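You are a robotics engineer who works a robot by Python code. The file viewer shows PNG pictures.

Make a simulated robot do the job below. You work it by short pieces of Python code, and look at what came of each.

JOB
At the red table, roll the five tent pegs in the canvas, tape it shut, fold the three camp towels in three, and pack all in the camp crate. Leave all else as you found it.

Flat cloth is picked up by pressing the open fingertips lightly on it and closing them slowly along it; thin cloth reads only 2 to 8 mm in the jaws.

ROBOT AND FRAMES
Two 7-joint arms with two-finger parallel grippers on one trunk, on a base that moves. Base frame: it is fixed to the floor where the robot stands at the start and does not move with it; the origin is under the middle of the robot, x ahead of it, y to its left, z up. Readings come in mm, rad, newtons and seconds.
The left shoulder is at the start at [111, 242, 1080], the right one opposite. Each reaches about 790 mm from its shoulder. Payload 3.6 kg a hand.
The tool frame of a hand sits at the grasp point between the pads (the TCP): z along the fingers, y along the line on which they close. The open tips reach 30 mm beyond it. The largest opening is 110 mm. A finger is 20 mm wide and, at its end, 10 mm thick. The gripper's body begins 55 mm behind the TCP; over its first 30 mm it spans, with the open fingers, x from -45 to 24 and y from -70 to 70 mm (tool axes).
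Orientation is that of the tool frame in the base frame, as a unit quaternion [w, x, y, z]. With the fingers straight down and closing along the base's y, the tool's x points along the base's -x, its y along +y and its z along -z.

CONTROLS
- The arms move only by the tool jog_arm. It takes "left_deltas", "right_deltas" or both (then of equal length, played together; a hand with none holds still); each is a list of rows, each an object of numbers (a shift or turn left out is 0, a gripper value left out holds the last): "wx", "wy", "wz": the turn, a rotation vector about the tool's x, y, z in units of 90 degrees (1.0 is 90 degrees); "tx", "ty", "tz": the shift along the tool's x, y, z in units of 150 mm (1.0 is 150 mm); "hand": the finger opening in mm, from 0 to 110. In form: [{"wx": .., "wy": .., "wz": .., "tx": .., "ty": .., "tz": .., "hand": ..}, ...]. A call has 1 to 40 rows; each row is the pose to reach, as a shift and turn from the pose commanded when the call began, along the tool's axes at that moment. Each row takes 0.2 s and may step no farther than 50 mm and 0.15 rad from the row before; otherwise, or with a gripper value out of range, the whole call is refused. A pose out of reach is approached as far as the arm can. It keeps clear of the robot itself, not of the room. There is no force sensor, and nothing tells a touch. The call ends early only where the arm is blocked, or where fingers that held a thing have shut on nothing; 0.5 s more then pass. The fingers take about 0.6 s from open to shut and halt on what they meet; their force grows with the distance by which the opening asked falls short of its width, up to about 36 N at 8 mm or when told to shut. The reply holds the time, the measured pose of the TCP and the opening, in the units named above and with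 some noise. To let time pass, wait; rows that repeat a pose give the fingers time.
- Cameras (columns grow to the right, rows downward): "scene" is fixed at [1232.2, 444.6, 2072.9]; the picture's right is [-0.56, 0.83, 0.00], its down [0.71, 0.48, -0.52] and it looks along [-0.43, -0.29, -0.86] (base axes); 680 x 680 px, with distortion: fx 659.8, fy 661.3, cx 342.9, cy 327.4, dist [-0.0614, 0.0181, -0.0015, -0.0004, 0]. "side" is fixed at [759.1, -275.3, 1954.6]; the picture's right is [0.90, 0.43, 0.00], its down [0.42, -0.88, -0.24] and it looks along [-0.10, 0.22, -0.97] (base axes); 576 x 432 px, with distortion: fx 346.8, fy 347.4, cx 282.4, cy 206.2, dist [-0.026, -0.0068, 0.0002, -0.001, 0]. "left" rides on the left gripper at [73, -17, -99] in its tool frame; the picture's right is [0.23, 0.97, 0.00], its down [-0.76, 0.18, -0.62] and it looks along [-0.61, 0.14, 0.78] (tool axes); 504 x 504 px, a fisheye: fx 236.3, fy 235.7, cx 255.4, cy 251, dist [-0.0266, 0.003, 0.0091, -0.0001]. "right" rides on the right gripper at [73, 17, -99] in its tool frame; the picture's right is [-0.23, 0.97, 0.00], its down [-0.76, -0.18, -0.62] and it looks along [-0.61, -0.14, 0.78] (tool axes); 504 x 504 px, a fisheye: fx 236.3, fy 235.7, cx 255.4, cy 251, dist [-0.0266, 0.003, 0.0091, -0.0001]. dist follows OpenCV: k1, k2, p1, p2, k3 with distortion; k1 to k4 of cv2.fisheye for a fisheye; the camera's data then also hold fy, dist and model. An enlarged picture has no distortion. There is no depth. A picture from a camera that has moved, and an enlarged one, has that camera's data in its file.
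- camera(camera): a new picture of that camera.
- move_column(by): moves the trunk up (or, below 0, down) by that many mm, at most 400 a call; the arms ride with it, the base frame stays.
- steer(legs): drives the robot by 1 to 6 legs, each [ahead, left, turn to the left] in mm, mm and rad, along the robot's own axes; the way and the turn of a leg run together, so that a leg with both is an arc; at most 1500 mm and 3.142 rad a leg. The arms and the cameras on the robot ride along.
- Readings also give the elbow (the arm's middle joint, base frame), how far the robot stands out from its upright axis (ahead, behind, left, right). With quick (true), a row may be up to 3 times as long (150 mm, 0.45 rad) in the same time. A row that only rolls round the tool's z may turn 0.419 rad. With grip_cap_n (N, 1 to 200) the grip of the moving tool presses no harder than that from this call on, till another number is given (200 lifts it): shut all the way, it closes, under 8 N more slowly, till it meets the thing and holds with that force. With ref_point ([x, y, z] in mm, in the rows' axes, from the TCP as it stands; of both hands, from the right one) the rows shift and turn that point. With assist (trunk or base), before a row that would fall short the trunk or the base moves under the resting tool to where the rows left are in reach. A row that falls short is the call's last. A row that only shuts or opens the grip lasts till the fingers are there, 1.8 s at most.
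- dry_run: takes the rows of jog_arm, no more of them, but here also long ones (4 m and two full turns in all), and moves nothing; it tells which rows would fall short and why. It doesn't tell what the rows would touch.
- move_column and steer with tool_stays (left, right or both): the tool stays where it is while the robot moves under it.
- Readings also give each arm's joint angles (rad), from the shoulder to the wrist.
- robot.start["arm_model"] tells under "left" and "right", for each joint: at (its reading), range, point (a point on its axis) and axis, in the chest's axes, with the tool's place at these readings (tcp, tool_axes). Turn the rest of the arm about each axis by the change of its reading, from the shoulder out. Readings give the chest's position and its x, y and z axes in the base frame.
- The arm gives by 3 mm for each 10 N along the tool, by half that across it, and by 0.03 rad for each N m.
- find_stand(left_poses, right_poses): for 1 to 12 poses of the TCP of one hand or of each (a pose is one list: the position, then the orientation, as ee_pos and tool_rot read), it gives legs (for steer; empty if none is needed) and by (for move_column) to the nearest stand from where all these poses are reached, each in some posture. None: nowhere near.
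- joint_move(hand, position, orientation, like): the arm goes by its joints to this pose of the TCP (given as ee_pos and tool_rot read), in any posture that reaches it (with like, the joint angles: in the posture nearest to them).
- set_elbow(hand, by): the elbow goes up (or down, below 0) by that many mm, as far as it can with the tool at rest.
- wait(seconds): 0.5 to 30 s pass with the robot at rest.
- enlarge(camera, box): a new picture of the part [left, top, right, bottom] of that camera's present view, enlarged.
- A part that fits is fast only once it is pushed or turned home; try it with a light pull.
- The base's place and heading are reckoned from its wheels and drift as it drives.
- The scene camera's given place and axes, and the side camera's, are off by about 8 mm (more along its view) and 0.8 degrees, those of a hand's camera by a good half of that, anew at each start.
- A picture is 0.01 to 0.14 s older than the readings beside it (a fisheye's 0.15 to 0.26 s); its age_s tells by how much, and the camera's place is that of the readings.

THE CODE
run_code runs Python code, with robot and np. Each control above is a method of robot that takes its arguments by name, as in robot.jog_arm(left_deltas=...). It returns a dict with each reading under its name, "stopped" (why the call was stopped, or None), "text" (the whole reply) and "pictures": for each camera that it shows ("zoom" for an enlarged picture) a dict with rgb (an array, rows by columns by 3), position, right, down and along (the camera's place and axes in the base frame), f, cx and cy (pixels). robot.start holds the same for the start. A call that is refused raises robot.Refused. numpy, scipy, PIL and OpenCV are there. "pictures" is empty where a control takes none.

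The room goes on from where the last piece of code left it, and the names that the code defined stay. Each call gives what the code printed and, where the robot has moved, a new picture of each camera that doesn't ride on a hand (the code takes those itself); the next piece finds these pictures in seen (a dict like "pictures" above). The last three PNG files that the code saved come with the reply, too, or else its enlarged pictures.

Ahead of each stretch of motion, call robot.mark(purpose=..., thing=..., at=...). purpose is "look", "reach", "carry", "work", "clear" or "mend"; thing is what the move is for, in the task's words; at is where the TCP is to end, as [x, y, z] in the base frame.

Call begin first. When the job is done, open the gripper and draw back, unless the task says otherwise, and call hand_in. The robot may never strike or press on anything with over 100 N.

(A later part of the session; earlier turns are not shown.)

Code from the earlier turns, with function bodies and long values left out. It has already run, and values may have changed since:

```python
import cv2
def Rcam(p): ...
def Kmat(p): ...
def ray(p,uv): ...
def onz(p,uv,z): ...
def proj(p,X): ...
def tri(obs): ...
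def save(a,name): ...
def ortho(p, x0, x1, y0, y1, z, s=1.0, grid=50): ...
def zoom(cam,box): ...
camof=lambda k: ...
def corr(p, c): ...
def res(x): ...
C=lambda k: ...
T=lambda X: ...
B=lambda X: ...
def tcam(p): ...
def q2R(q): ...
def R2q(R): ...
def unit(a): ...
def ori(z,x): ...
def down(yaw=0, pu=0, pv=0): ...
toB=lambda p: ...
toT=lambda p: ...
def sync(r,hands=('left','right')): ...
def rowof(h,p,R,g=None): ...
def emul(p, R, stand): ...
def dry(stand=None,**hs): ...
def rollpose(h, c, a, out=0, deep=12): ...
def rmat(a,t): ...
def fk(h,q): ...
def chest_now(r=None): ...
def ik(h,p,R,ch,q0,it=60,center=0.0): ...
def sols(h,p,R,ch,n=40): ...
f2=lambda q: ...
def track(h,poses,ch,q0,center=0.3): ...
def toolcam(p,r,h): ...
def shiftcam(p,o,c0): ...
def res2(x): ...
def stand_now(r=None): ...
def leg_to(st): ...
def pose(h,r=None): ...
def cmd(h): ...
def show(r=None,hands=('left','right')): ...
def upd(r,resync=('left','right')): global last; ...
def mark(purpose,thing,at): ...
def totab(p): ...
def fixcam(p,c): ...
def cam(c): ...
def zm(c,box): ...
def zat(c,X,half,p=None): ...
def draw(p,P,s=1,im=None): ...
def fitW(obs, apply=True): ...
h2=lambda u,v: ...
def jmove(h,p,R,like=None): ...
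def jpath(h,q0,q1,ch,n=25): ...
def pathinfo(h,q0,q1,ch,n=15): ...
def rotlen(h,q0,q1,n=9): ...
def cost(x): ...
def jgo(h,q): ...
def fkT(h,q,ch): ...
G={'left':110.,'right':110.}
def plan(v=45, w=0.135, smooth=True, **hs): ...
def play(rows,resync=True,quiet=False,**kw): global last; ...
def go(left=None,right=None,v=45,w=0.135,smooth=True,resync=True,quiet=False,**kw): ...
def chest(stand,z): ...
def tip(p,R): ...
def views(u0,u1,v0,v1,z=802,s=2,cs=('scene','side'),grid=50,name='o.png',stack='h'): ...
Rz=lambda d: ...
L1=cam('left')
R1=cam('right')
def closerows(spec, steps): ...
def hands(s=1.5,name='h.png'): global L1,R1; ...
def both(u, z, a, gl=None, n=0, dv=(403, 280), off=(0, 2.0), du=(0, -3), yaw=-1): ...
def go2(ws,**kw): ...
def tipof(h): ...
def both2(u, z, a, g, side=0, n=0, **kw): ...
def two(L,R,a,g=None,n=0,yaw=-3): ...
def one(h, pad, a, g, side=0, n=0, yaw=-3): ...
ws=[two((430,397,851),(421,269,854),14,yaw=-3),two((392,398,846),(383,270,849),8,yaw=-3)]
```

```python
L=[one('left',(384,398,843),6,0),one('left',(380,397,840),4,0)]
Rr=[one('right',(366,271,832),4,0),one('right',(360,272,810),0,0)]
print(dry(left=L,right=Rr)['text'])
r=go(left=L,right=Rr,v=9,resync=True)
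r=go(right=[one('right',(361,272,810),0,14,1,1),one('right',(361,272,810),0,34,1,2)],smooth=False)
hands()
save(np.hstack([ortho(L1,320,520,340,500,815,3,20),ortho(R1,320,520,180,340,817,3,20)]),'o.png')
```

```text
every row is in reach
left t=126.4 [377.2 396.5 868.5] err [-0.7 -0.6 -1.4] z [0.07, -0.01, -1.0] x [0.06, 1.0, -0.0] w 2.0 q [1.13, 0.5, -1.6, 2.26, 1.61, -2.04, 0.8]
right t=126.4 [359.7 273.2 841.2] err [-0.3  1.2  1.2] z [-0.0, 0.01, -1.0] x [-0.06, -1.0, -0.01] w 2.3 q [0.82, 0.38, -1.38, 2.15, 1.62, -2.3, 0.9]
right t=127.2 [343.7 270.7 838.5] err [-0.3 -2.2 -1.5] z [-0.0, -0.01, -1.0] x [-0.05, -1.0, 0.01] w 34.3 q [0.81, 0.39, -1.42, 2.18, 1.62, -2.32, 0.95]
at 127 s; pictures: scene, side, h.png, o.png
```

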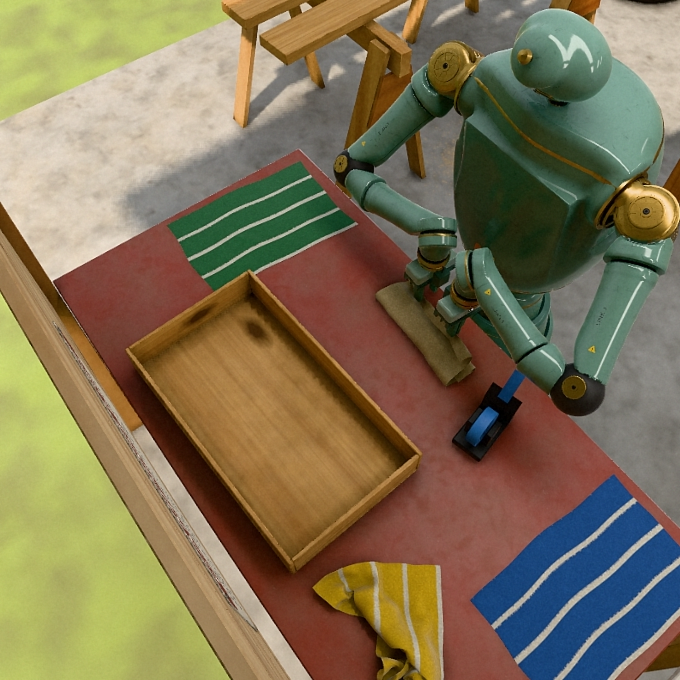

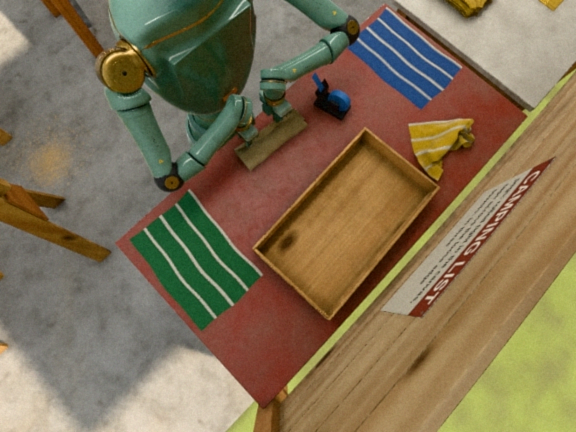

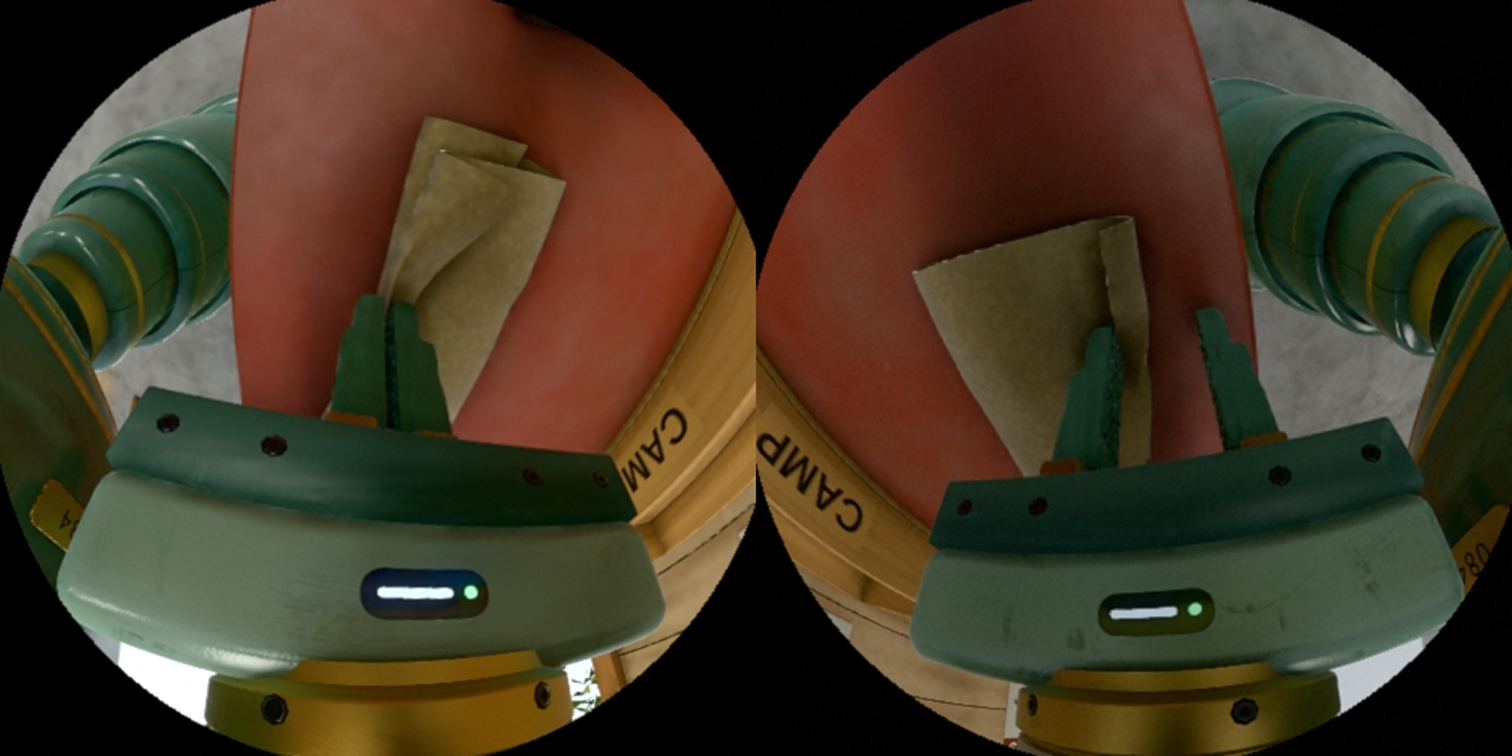

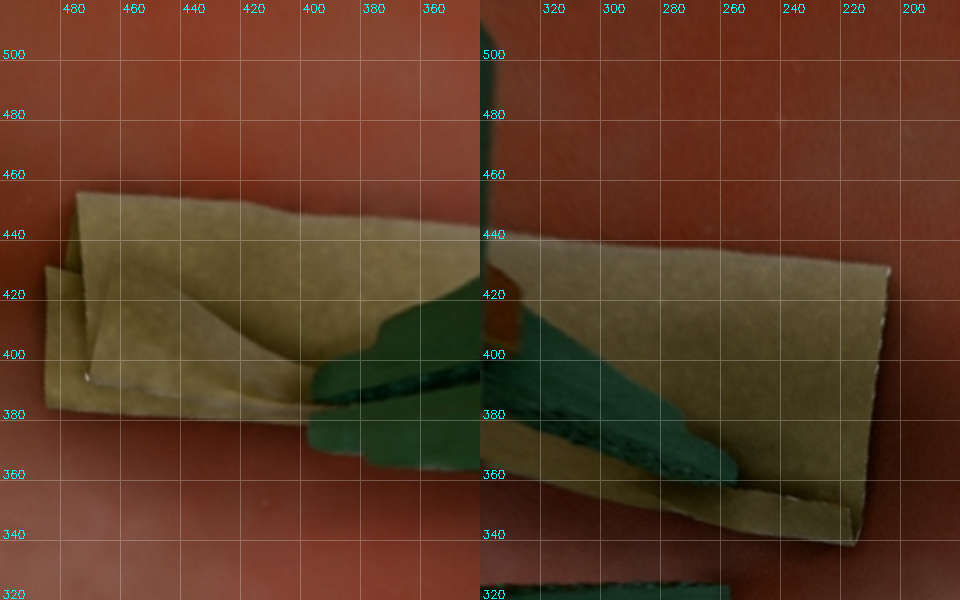

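```python
mark('reach','canvas',(402,272,836))
Rr=[one('right',(358,272,805.5),0,34,1,1),one('right',(338,272,805.5),0,34,1,2),one('right',(340,272,836),0,34,1,2),one('right',(402,272,842),0,86,0,3),one('right',(402,272,830),0,86,0,1)]
print(dry(right=Rr)['text'])
r=go(right=Rr,v=25)
hands()
save(np.hstack([ortho(L1,300,500,340,500,812,3,20),ortho(R1,300,500,180,340,812,3,20)]),'o.png')
```

```text
every row is in reach
right t=129.9 [402.3 271.7 859.6] err [ 0.3 -0.3 -0.4] z [0.0, -0.0, -1.0] x [-0.06, -1.0, 0.0] w 86.5 q [0.88, 0.37, -1.3, 2.07, 1.72, -2.33, 0.83]
at 130 s; pictures: scene, side, h.png, o.png
```

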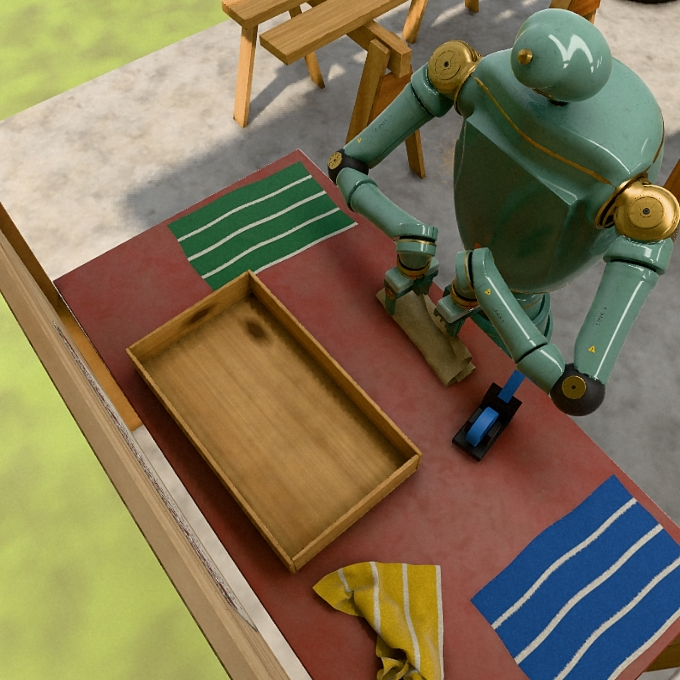

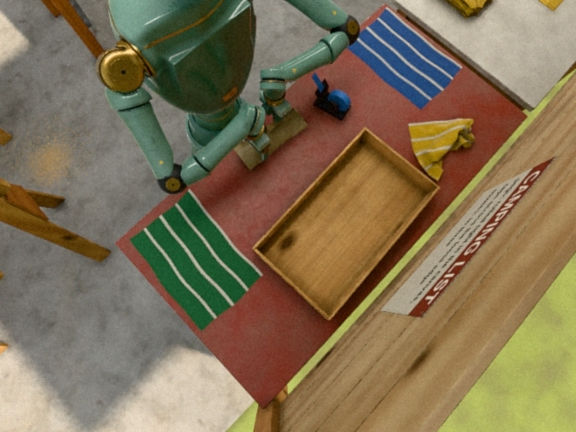

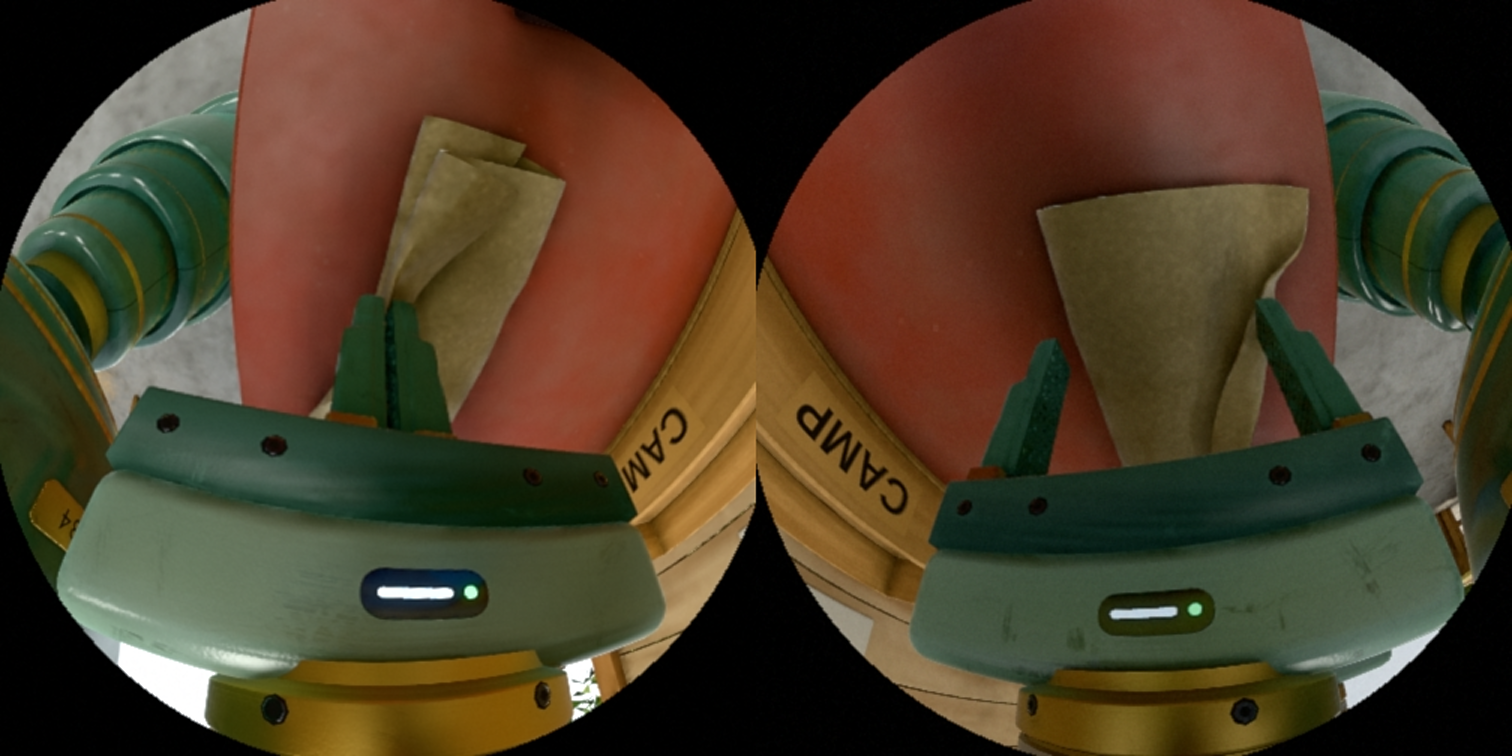

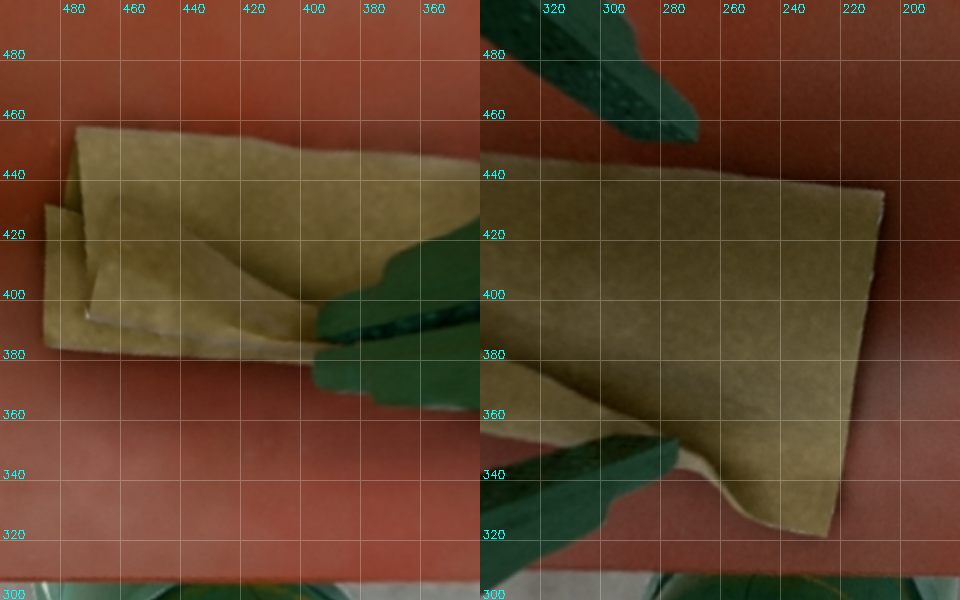

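```python
r=go(right=[one('right',(368,263,816),0,82,-1,2,yaw=-4),one('right',(365,263,806.5),0,82,-1,2,yaw=-4)],v=12,resync=False)
pr,Rr_=cmd('right'); pl,Rl=cmd('left')
mark('work','canvas',pr)
steps=[78,74,70,66,62,58,54,50,46,42]
rows={'right':[(pr+[-(82-g)*0.08,0,0],Rr_,float(g)) for g in steps]+[(pr+[-3.2,0,0],Rr_,42.)],
      'left':[(pl+np.array([-16,0,-1])*max(0,(76-g))/34,Rl,0.) for g in steps]+[(pl+[-16,0,-1],Rl,0.)]}
r=play(rows,resync=False,grip_cap_n=18)
hands()
save(np.hstack([ortho(L1,300,500,340,500,815,3,20),ortho(R1,300,500,180,340,815,3,20)]),'o.png')
save(zat('scene',(410,335,810),55)['rgb'],'z.png')
```

```text
right t=131.1 [406.  260.3 836.6] err [0.1 0.1 0.1] z [0.0, 0.0, -1.0] x [-0.07, -1.0, 0.0] w 82.2 q [0.81, 0.4, -1.27, 2.04, 1.61, -2.27, 0.73]
right t=138.7 [402.2 260.3 838.3] err [-0.5  0.2  1.8] z [0.0, 0.01, -1.0] x [-0.07, -1.0, -0.01] w 49.2 q [0.81, 0.4, -1.28, 2.06, 1.61, -2.26, 0.74]
left t=138.7 [362.5 398.3 868.1] err [1.3 1.8 0.6] z [0.07, -0.0, -1.0] x [0.06, 1.0, 0.0] w 2.3 q [1.13, 0.5, -1.63, 2.3, 1.6, -2.06, 0.86]
at 140 s; pictures: scene, side, h.png, o.png, z.png
```

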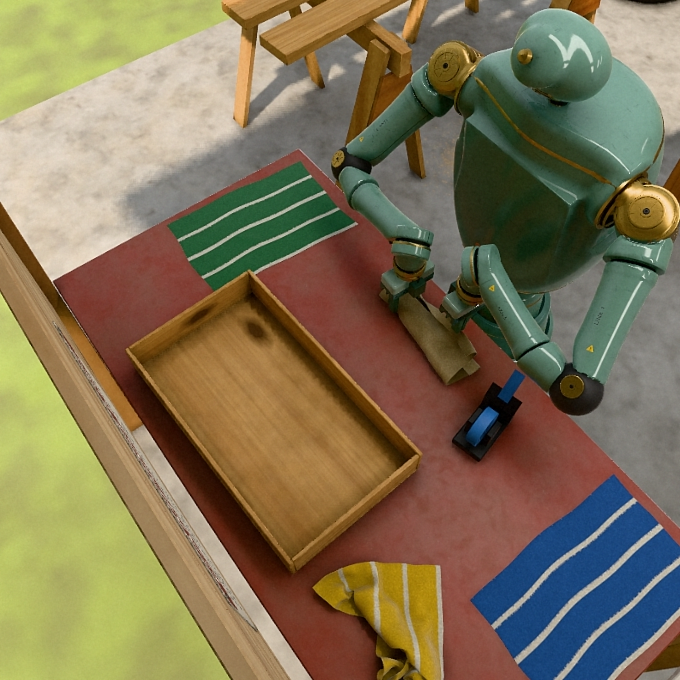

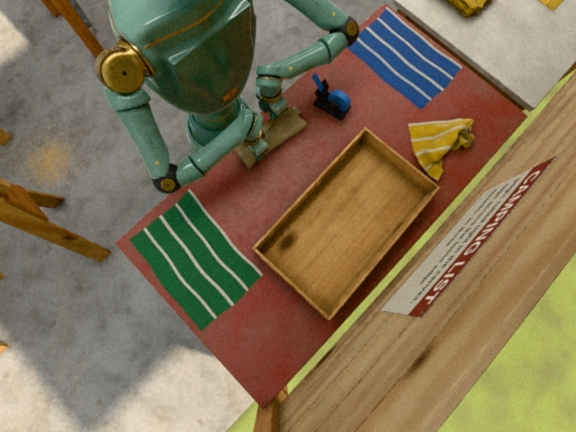

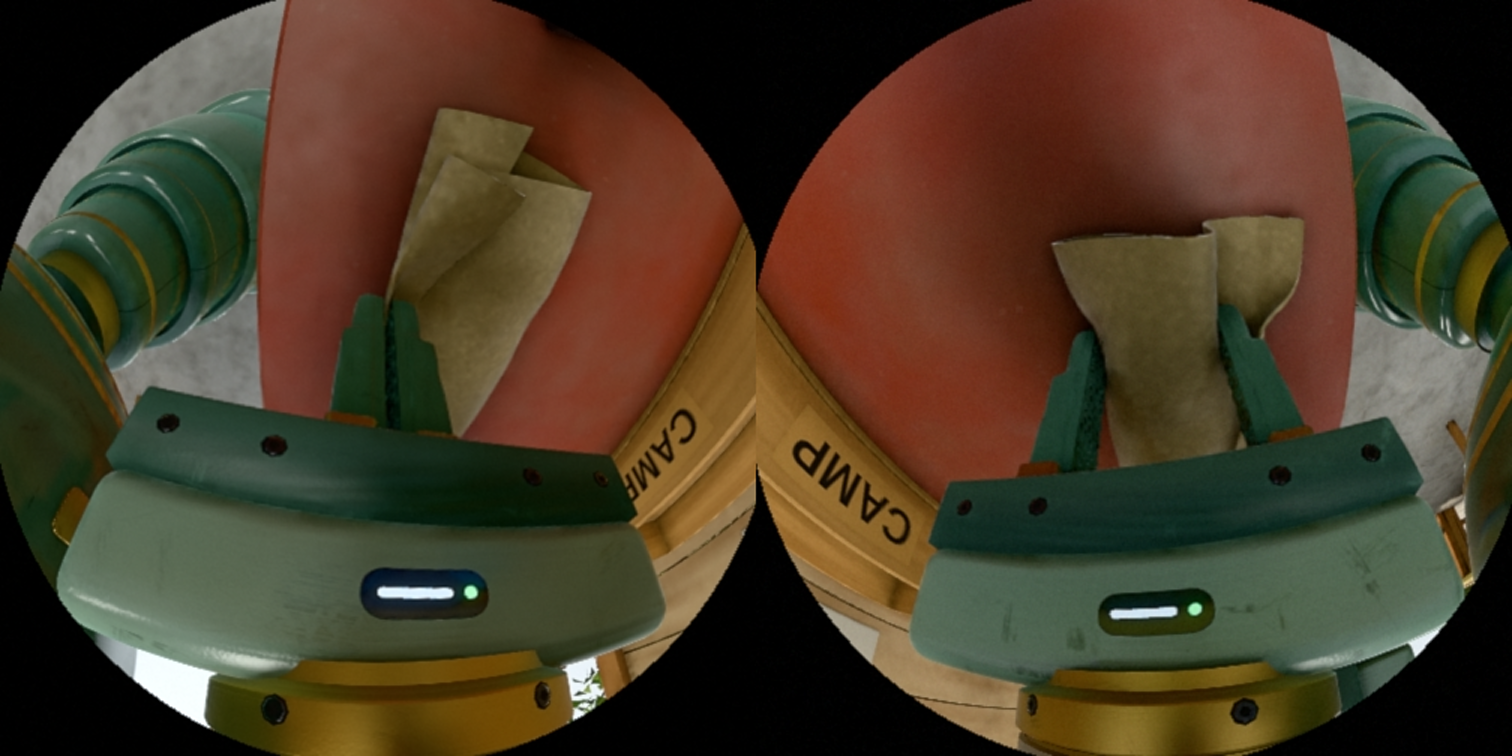

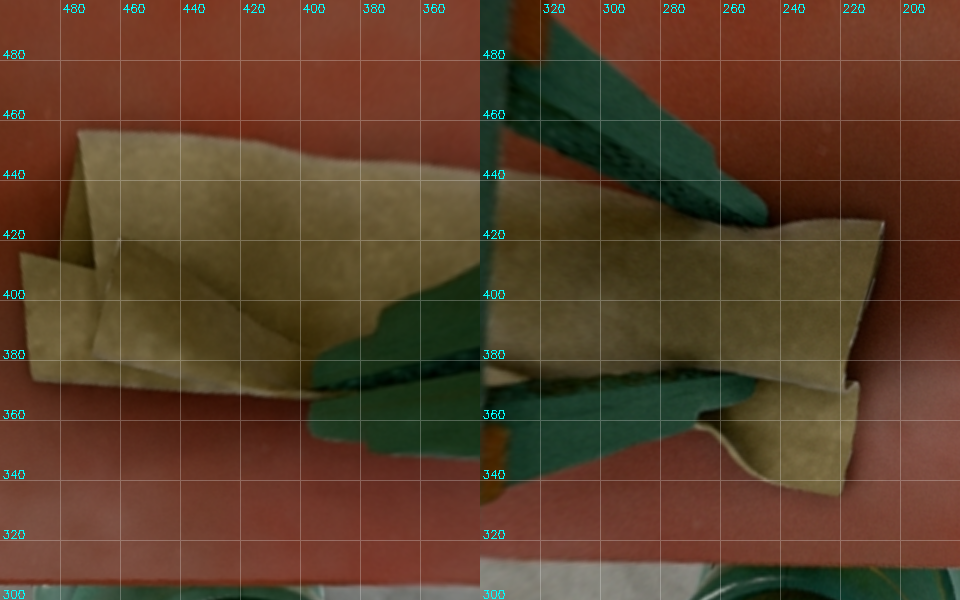

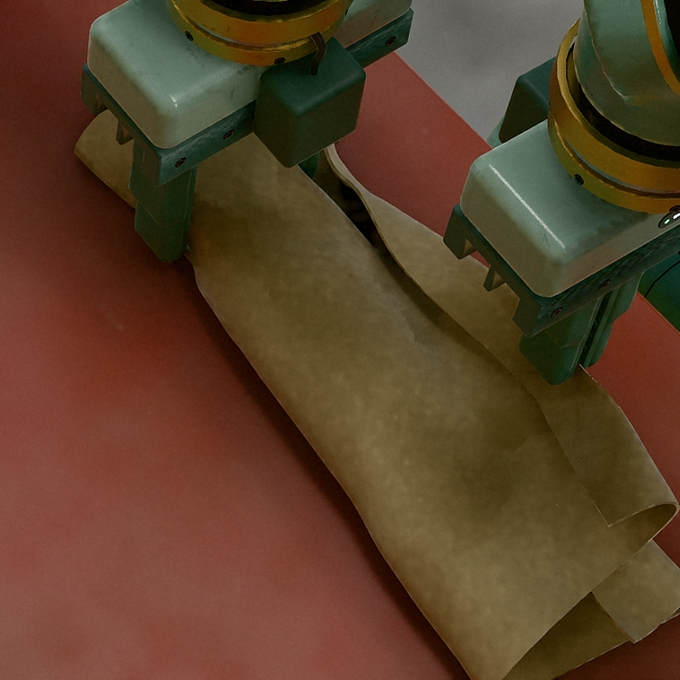

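```python
mark('reach','canvas',(410,392,836))
r=go(left=[one('left',(365,397,821),0,0,0,3),one('left',(365,397,820),0,14,1,1),one('left',(364,397,819),0,34,1,2)],smooth=False,quiet=True)
Ll=[one('left',(354,397,811),0,34,1,2),one('left',(340,397,803.5),0,34,1,2),one('left',(330,397,803.5),0,34,1,1),one('left',(332,397,836),0,34,1,2),one('left',(410,392,842),0,96,0,3),one('left',(410,392,830),0,96,0,1)]
print(dry(left=Ll)['text'])
r=go(left=Ll,v=25)
hands()
save(np.hstack([ortho(L1,300,500,340,500,812,3,20),ortho(R1,300,500,180,340,815,3,20)]),'o.png')
save(zat('scene',(410,335,810),55)['rgb'],'z.png')
```

```text
every row is in reach
left t=144.8 [409.4 392.7 860.5] err [-0.6  0.7  0.5] z [-0.0, -0.0, -1.0] x [0.05, 1.0, -0.0] w 96.4 q [1.12, 0.49, -1.52, 2.11, 1.68, -2.0, 0.64]
at 146 s; pictures: scene, side, h.png, o.png, z.png
```

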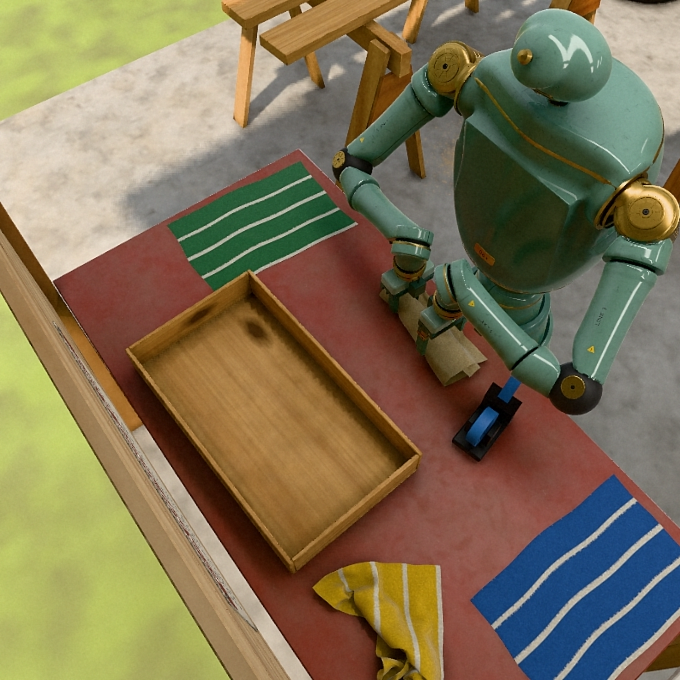

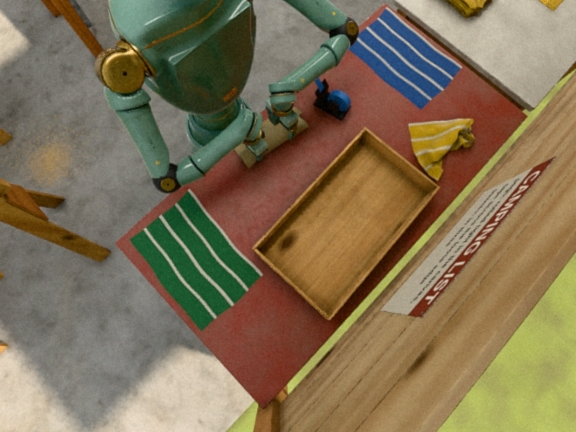

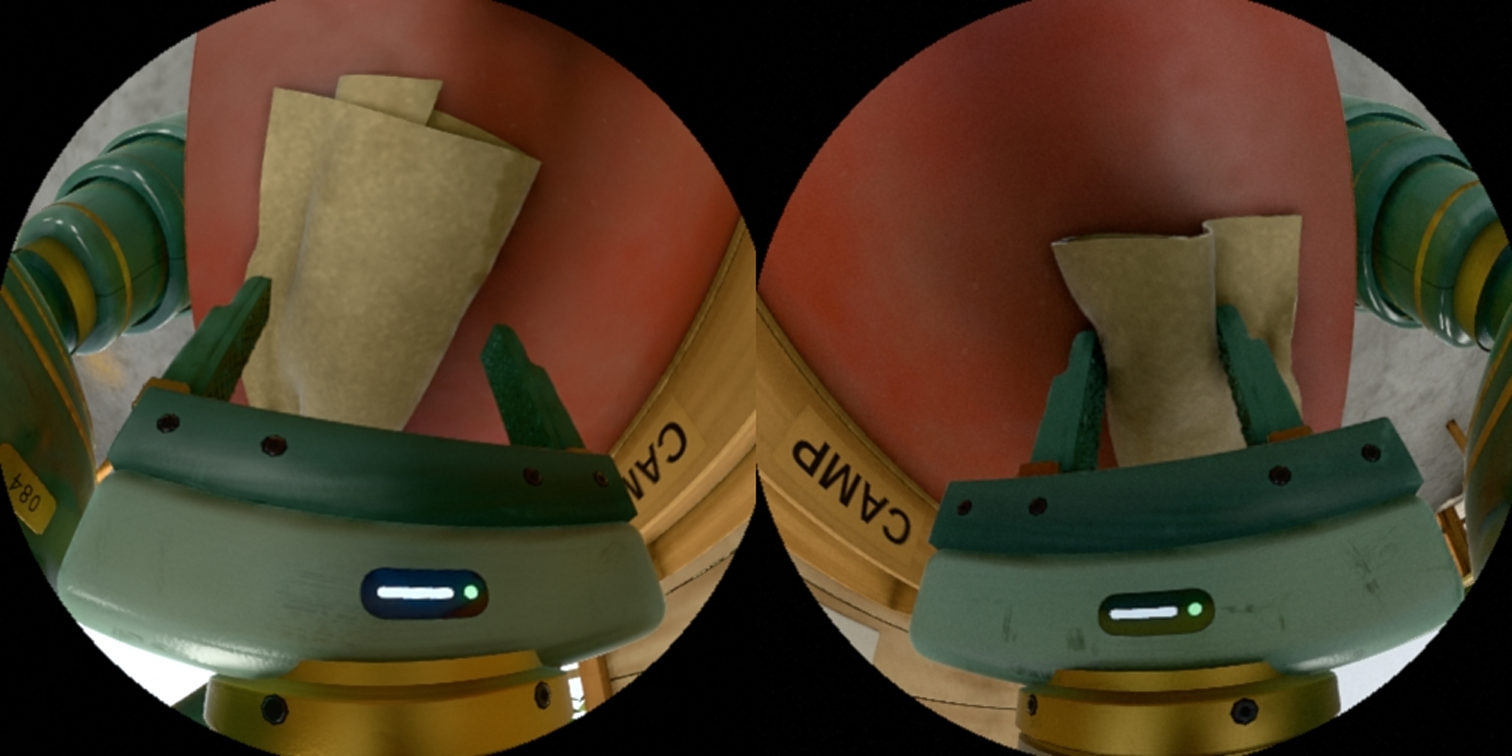

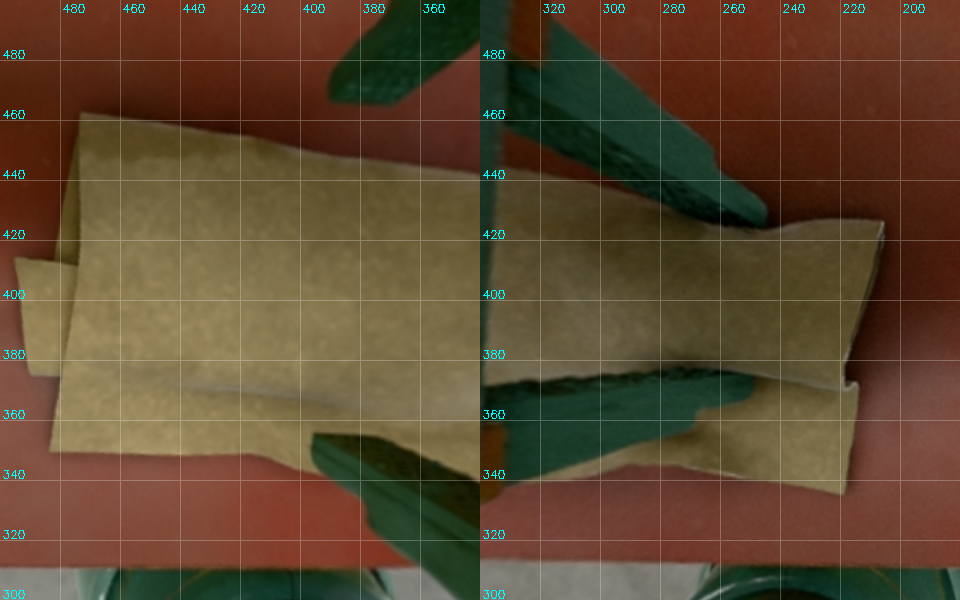

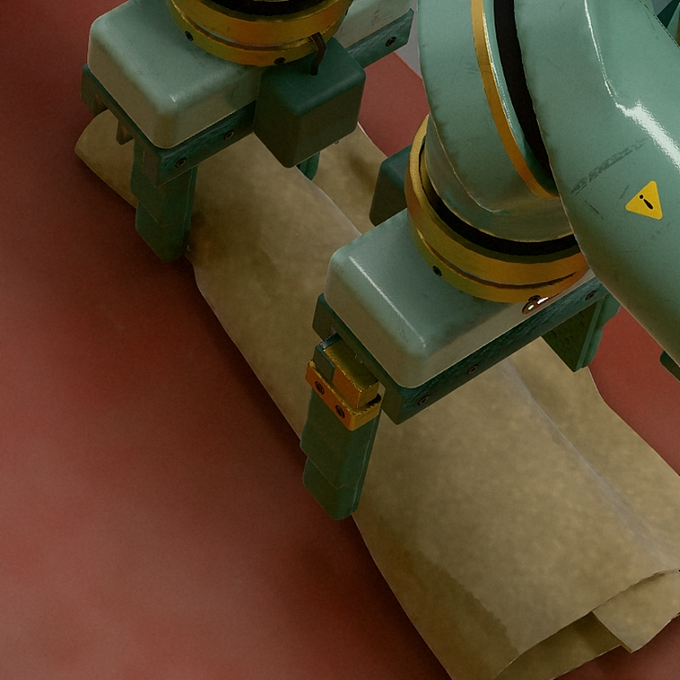

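```python
r=go(left=[one('left',(366,390,814),0,92,-1,2,yaw=-2),one('left',(365,390,804),0,92,-1,2,yaw=-2)],v=12,resync=False)
mark('work','canvas',(398,390,834))
steps=[87,82,77,72,67,62,57,52,47,42,42]
pr,Rr_=cmd('right')
rows={'left':[one('left',(365+13*(92-g)/50,390,804),0,float(g),-1,yaw=-2+2*(92-g)/50)[:3] for g in steps],
      'right':[(pr+[0,0,1.0],Rz(4*(92-g)/50)*Rr_,42.) for g in steps]}
r=play(rows,resync=False,grip_cap_n=20)
hands()
save(np.hstack([ortho(L1,300,500,340,500,815,3,20),ortho(R1,300,500,180,340,815,3,20)]),'o.png')
save(zat('scene',(410,335,810),55)['rgb'],'z.png')
```

```text
left t=151.6 [411.9 388.3 833.9] err [ 0.9 -0.1 -0.1] z [0.0, 0.0, -1.0] x [0.04, 1.0, 0.0] w 92.1 q [1.06, 0.47, -1.53, 2.04, 1.58, -1.95, 0.58]
time: 154.7
left_ee_pos: [504.0, 237.0, 833.7]
left_tool_rot: [0.002, 0.813, 0.583, 0.0]
left_width: 40.3
left_joint angles: [1.054, 0.478, -1.548, 2.08, 1.573, -1.958, 0.667]
left_elbow: [581.0, 516.8, 1031.9]
right_ee_pos: [463.8, 113.9, 838.4]
right_tool_rot: [0.001, -0.579, 0.816, 0.002]
right_width: 41.9
right_joint angles: [0.808, 0.401, -1.269, 2.054, 1.621, -2.281, 0.677]
right_elbow: [312.1, -128.0, 978.9]
left joints allow a turn about the tool's z of: [3.665, -2.269]
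right joints allow a turn about the tool's z of: [2.269, -3.665]
trunk travel left (down, up): [-321.0, 442.0]
robot x, y, heading: [176.3, 276.9, -0.34]
stands out: [380.0, 310.0, 420.0, 400.0]
chest position: [223.6, 261.5, 1208.0]
chest axes: [[0.9348, -0.3307, -0.1294], [0.3335, 0.9428, 0.0], [0.122, -0.0432, 0.9916]]
stopped in row 11 (right hand): the held thing left the tool; the commanded pose is now the m
STOPPED: stopped in row 11 (right hand): the held thing left the tool; the commanded pose is now the measured one
left t=154.7 [400.4 389.8 833.7] err [ 1.4 -0.2 -0.3] z [0.0, -0.0, -1.0] x [-0.0, 1.0, -0.0] w 40.3 q [1.05, 0.48, -1.55, 2.08, 1.57, -1.96, 0.67]
right t=154.7 [402.4 260.3 838.4] err [-0.3  0.2  0.9] z [-0.0, 0.0, -1.0] x [-0.01, -1.0, -0.0] w 41.9 q [0.81, 0.4, -1.27, 2.05, 1.62, -2.28, 0.68]
Traceback (most recent call last):
  File "code73", line 8, in <module>
    r=play(rows,resync=False,grip_cap_n=20)
  File "code26", line 45, in play
    print(r['text'][:900]); show(r,tuple(rows)); sync(r,tuple(rows)); raise RuntimeError('ended early: %s'%r.get('stopped'))
                                                                      ^^^^^^^^^^^^^^^^^^^^^^^^^^^^^^^^^^^^^^^^^^^^^^^^^^^^^^
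RuntimeError: ended early: stopped in row 11 (right hand): the held thing left the tool; the commanded pose is now the measured one
at 155 s; pictures: scene, side
```

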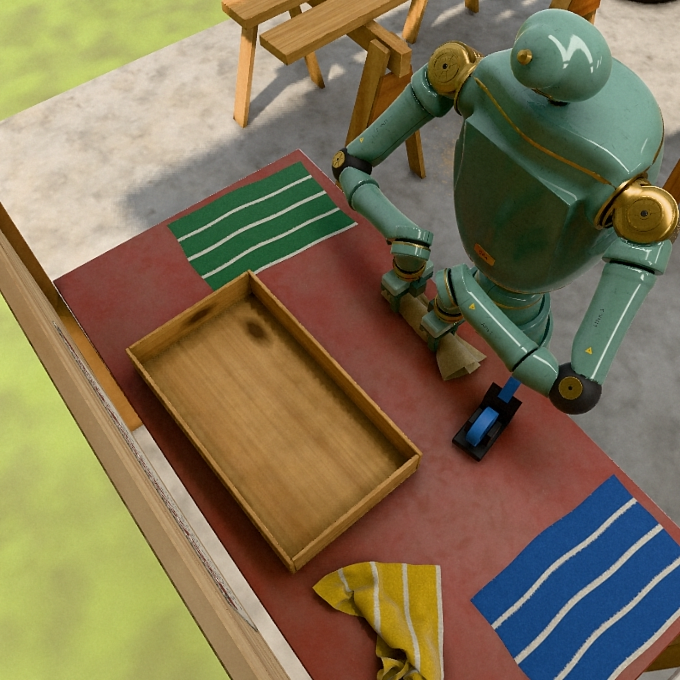

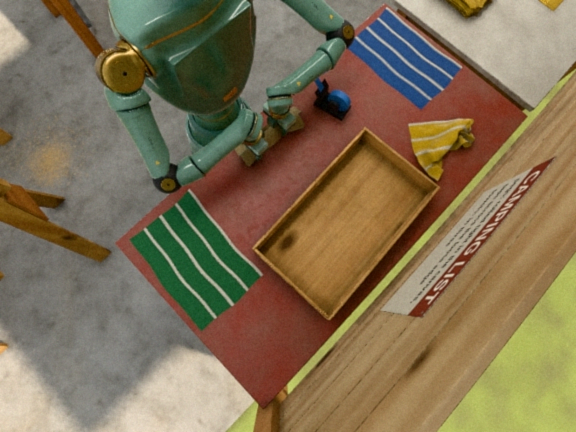

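```python
def look3(u=410,du=100,zz=815):
    hands()
    save(np.hstack([ortho(L1,u-du,u+du,340,500,zz,3,20),ortho(R1,u-du,u+du,180,340,zz,3,20)]),'o.png')
    a=zat('scene',(u,335,810),55)['rgb']; b=zat('side',(u,335,810),48)['rgb']
    save(np.hstack([a,cv2.resize(b,None,fx=680/b.shape[0],fy=680/b.shape[0])]),'z.png')
look3()
```

```text
at 155 s; pictures: h.png, o.png, z.png
```

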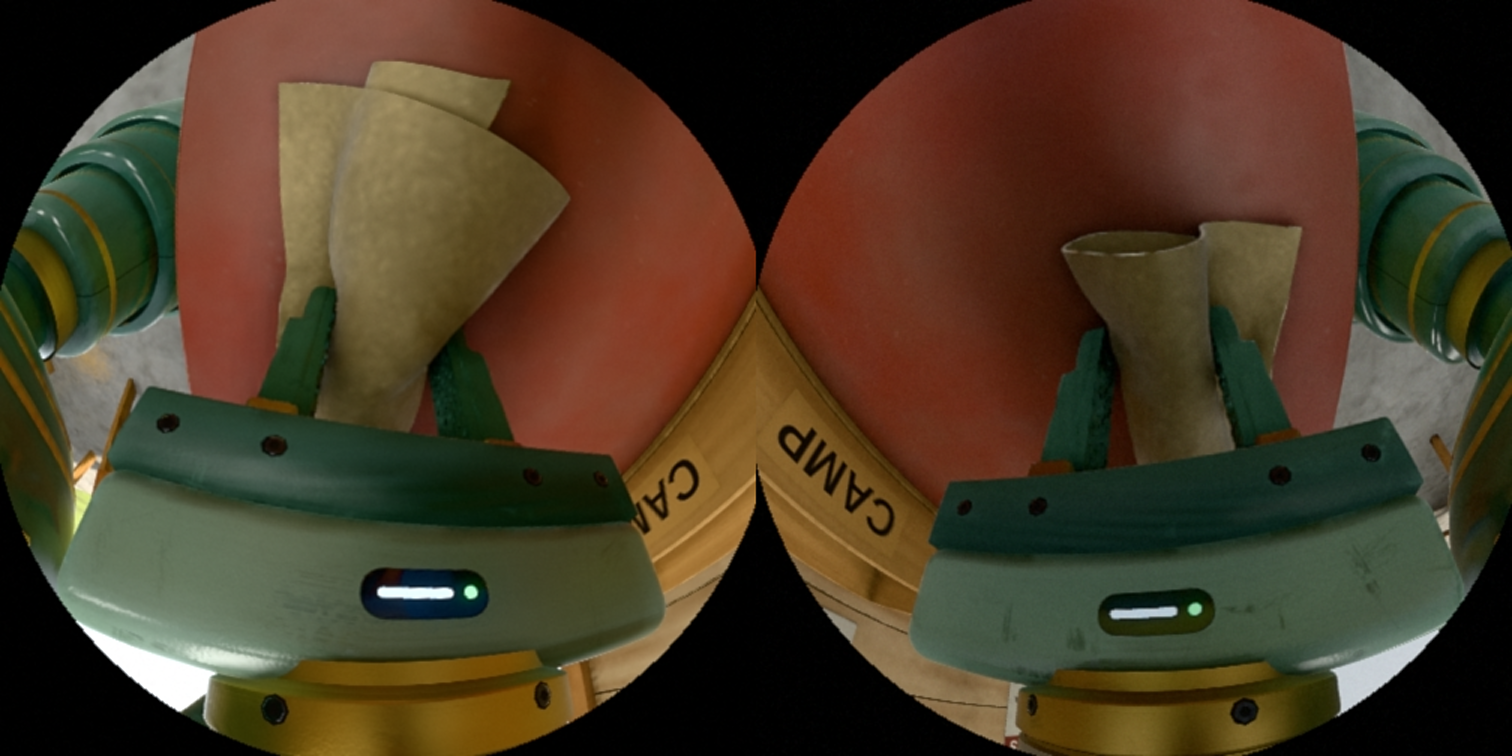

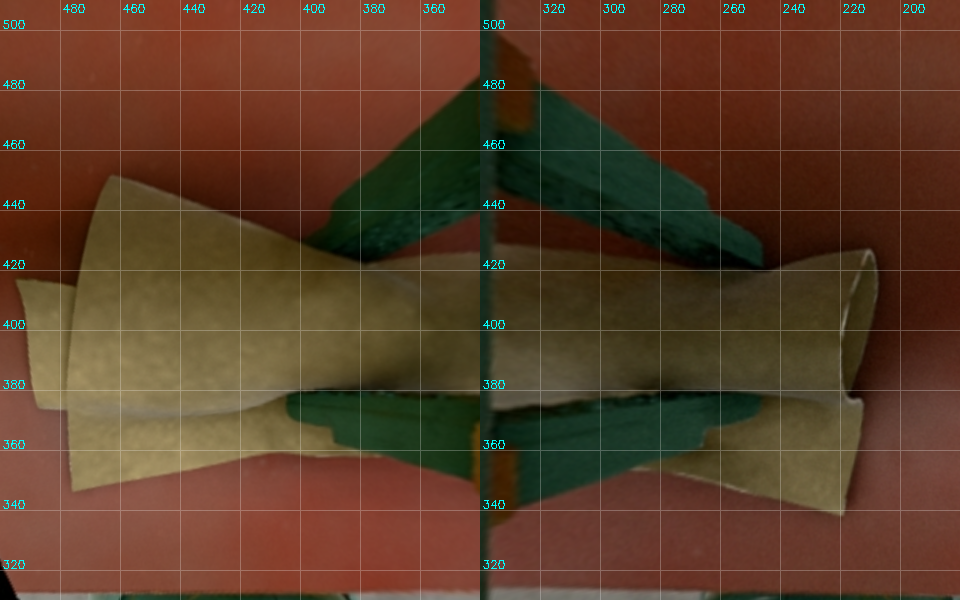

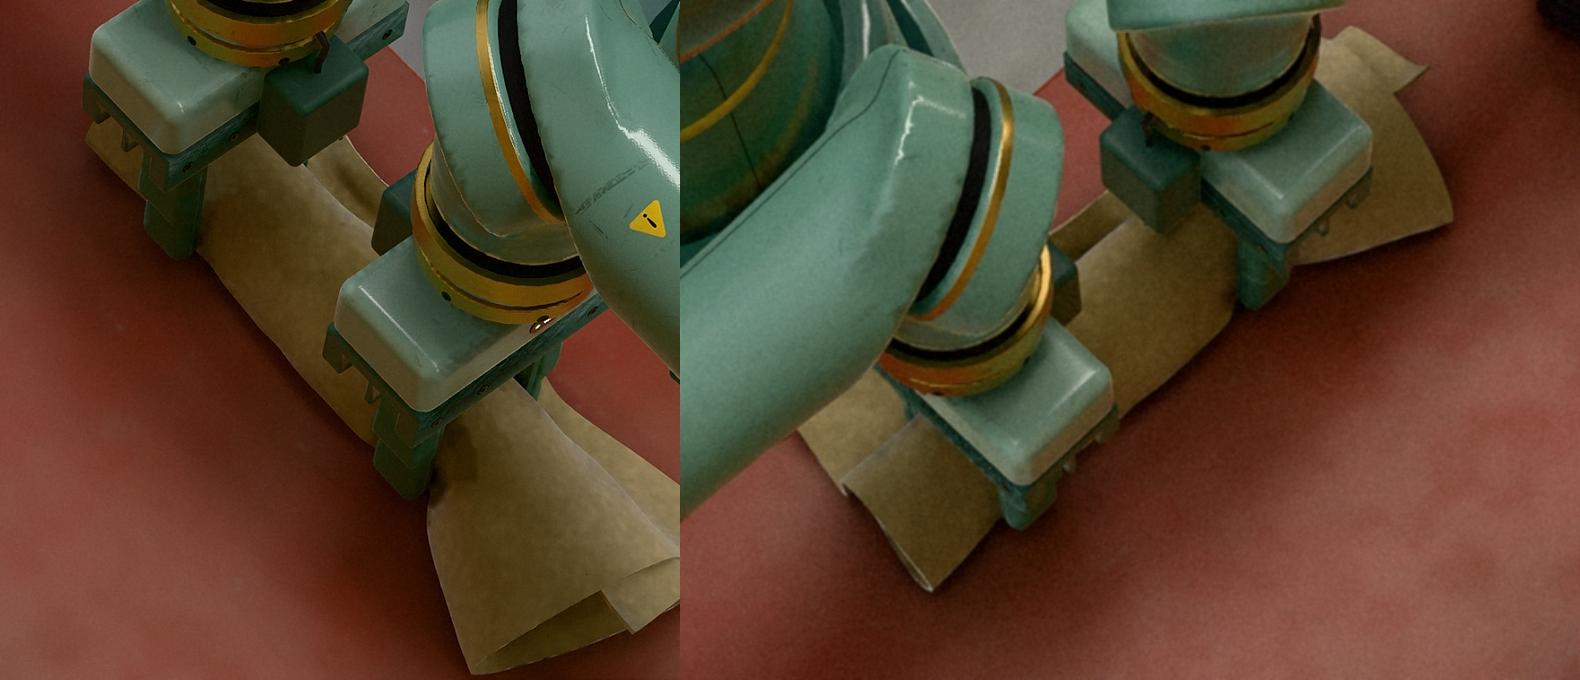

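```python
pl,Rl=cmd('left'); pr,Rr_=cmd('right')
G['left']=G['right']=42.
mark('work','canvas',pr+[60,0,0])
rows={'left':[(pl,Rl,38.),(pl,Rl,34.)],'right':[(pr+[0,0,-1],Rr_,38.),(pr+[0,0,-1],Rr_,34.)]}
r=play(rows,resync=False,grip_cap_n=14)
r=go(left=[(pl+[62,0,0],Rl)],right=[(pr+[61,0,-1],Rr_)],v=12,resync=False)
look3(450)
```

```text
left t=155.5 [400.5 390.1 833.8] err [0.1 0.3 0.1] z [0.0, -0.0, -1.0] x [-0.0, 1.0, -0.0] w 33.7 q [1.05, 0.48, -1.55, 2.08, 1.57, -1.96, 0.66]
right t=155.5 [402.8 260.2 837.7] err [ 0.3 -0.1  0.3] z [-0.0, 0.0, -1.0] x [-0.01, -1.0, -0.0] w 32.3 q [0.8, 0.4, -1.27, 2.05, 1.62, -2.28, 0.67]
left t=157.3 [461.9 390.2 834. ] err [-0.5  0.4  0.3] z [0.0, 0.0, -1.0] x [-0.0, 1.0, 0.0] w 33.7 q [1.09, 0.45, -1.48, 1.88, 1.61, -1.9, 0.46]
right t=157.3 [463.4 260.6 837.2] err [ 0.   0.3 -0.2] z [-0.0, 0.0, -1.0] x [-0.01, -1.0, -0.0] w 32.3 q [0.86, 0.36, -1.19, 1.85, 1.61, -2.22, 0.48]
at 157 s; pictures: scene, side, h.png, o.png, z.png
```

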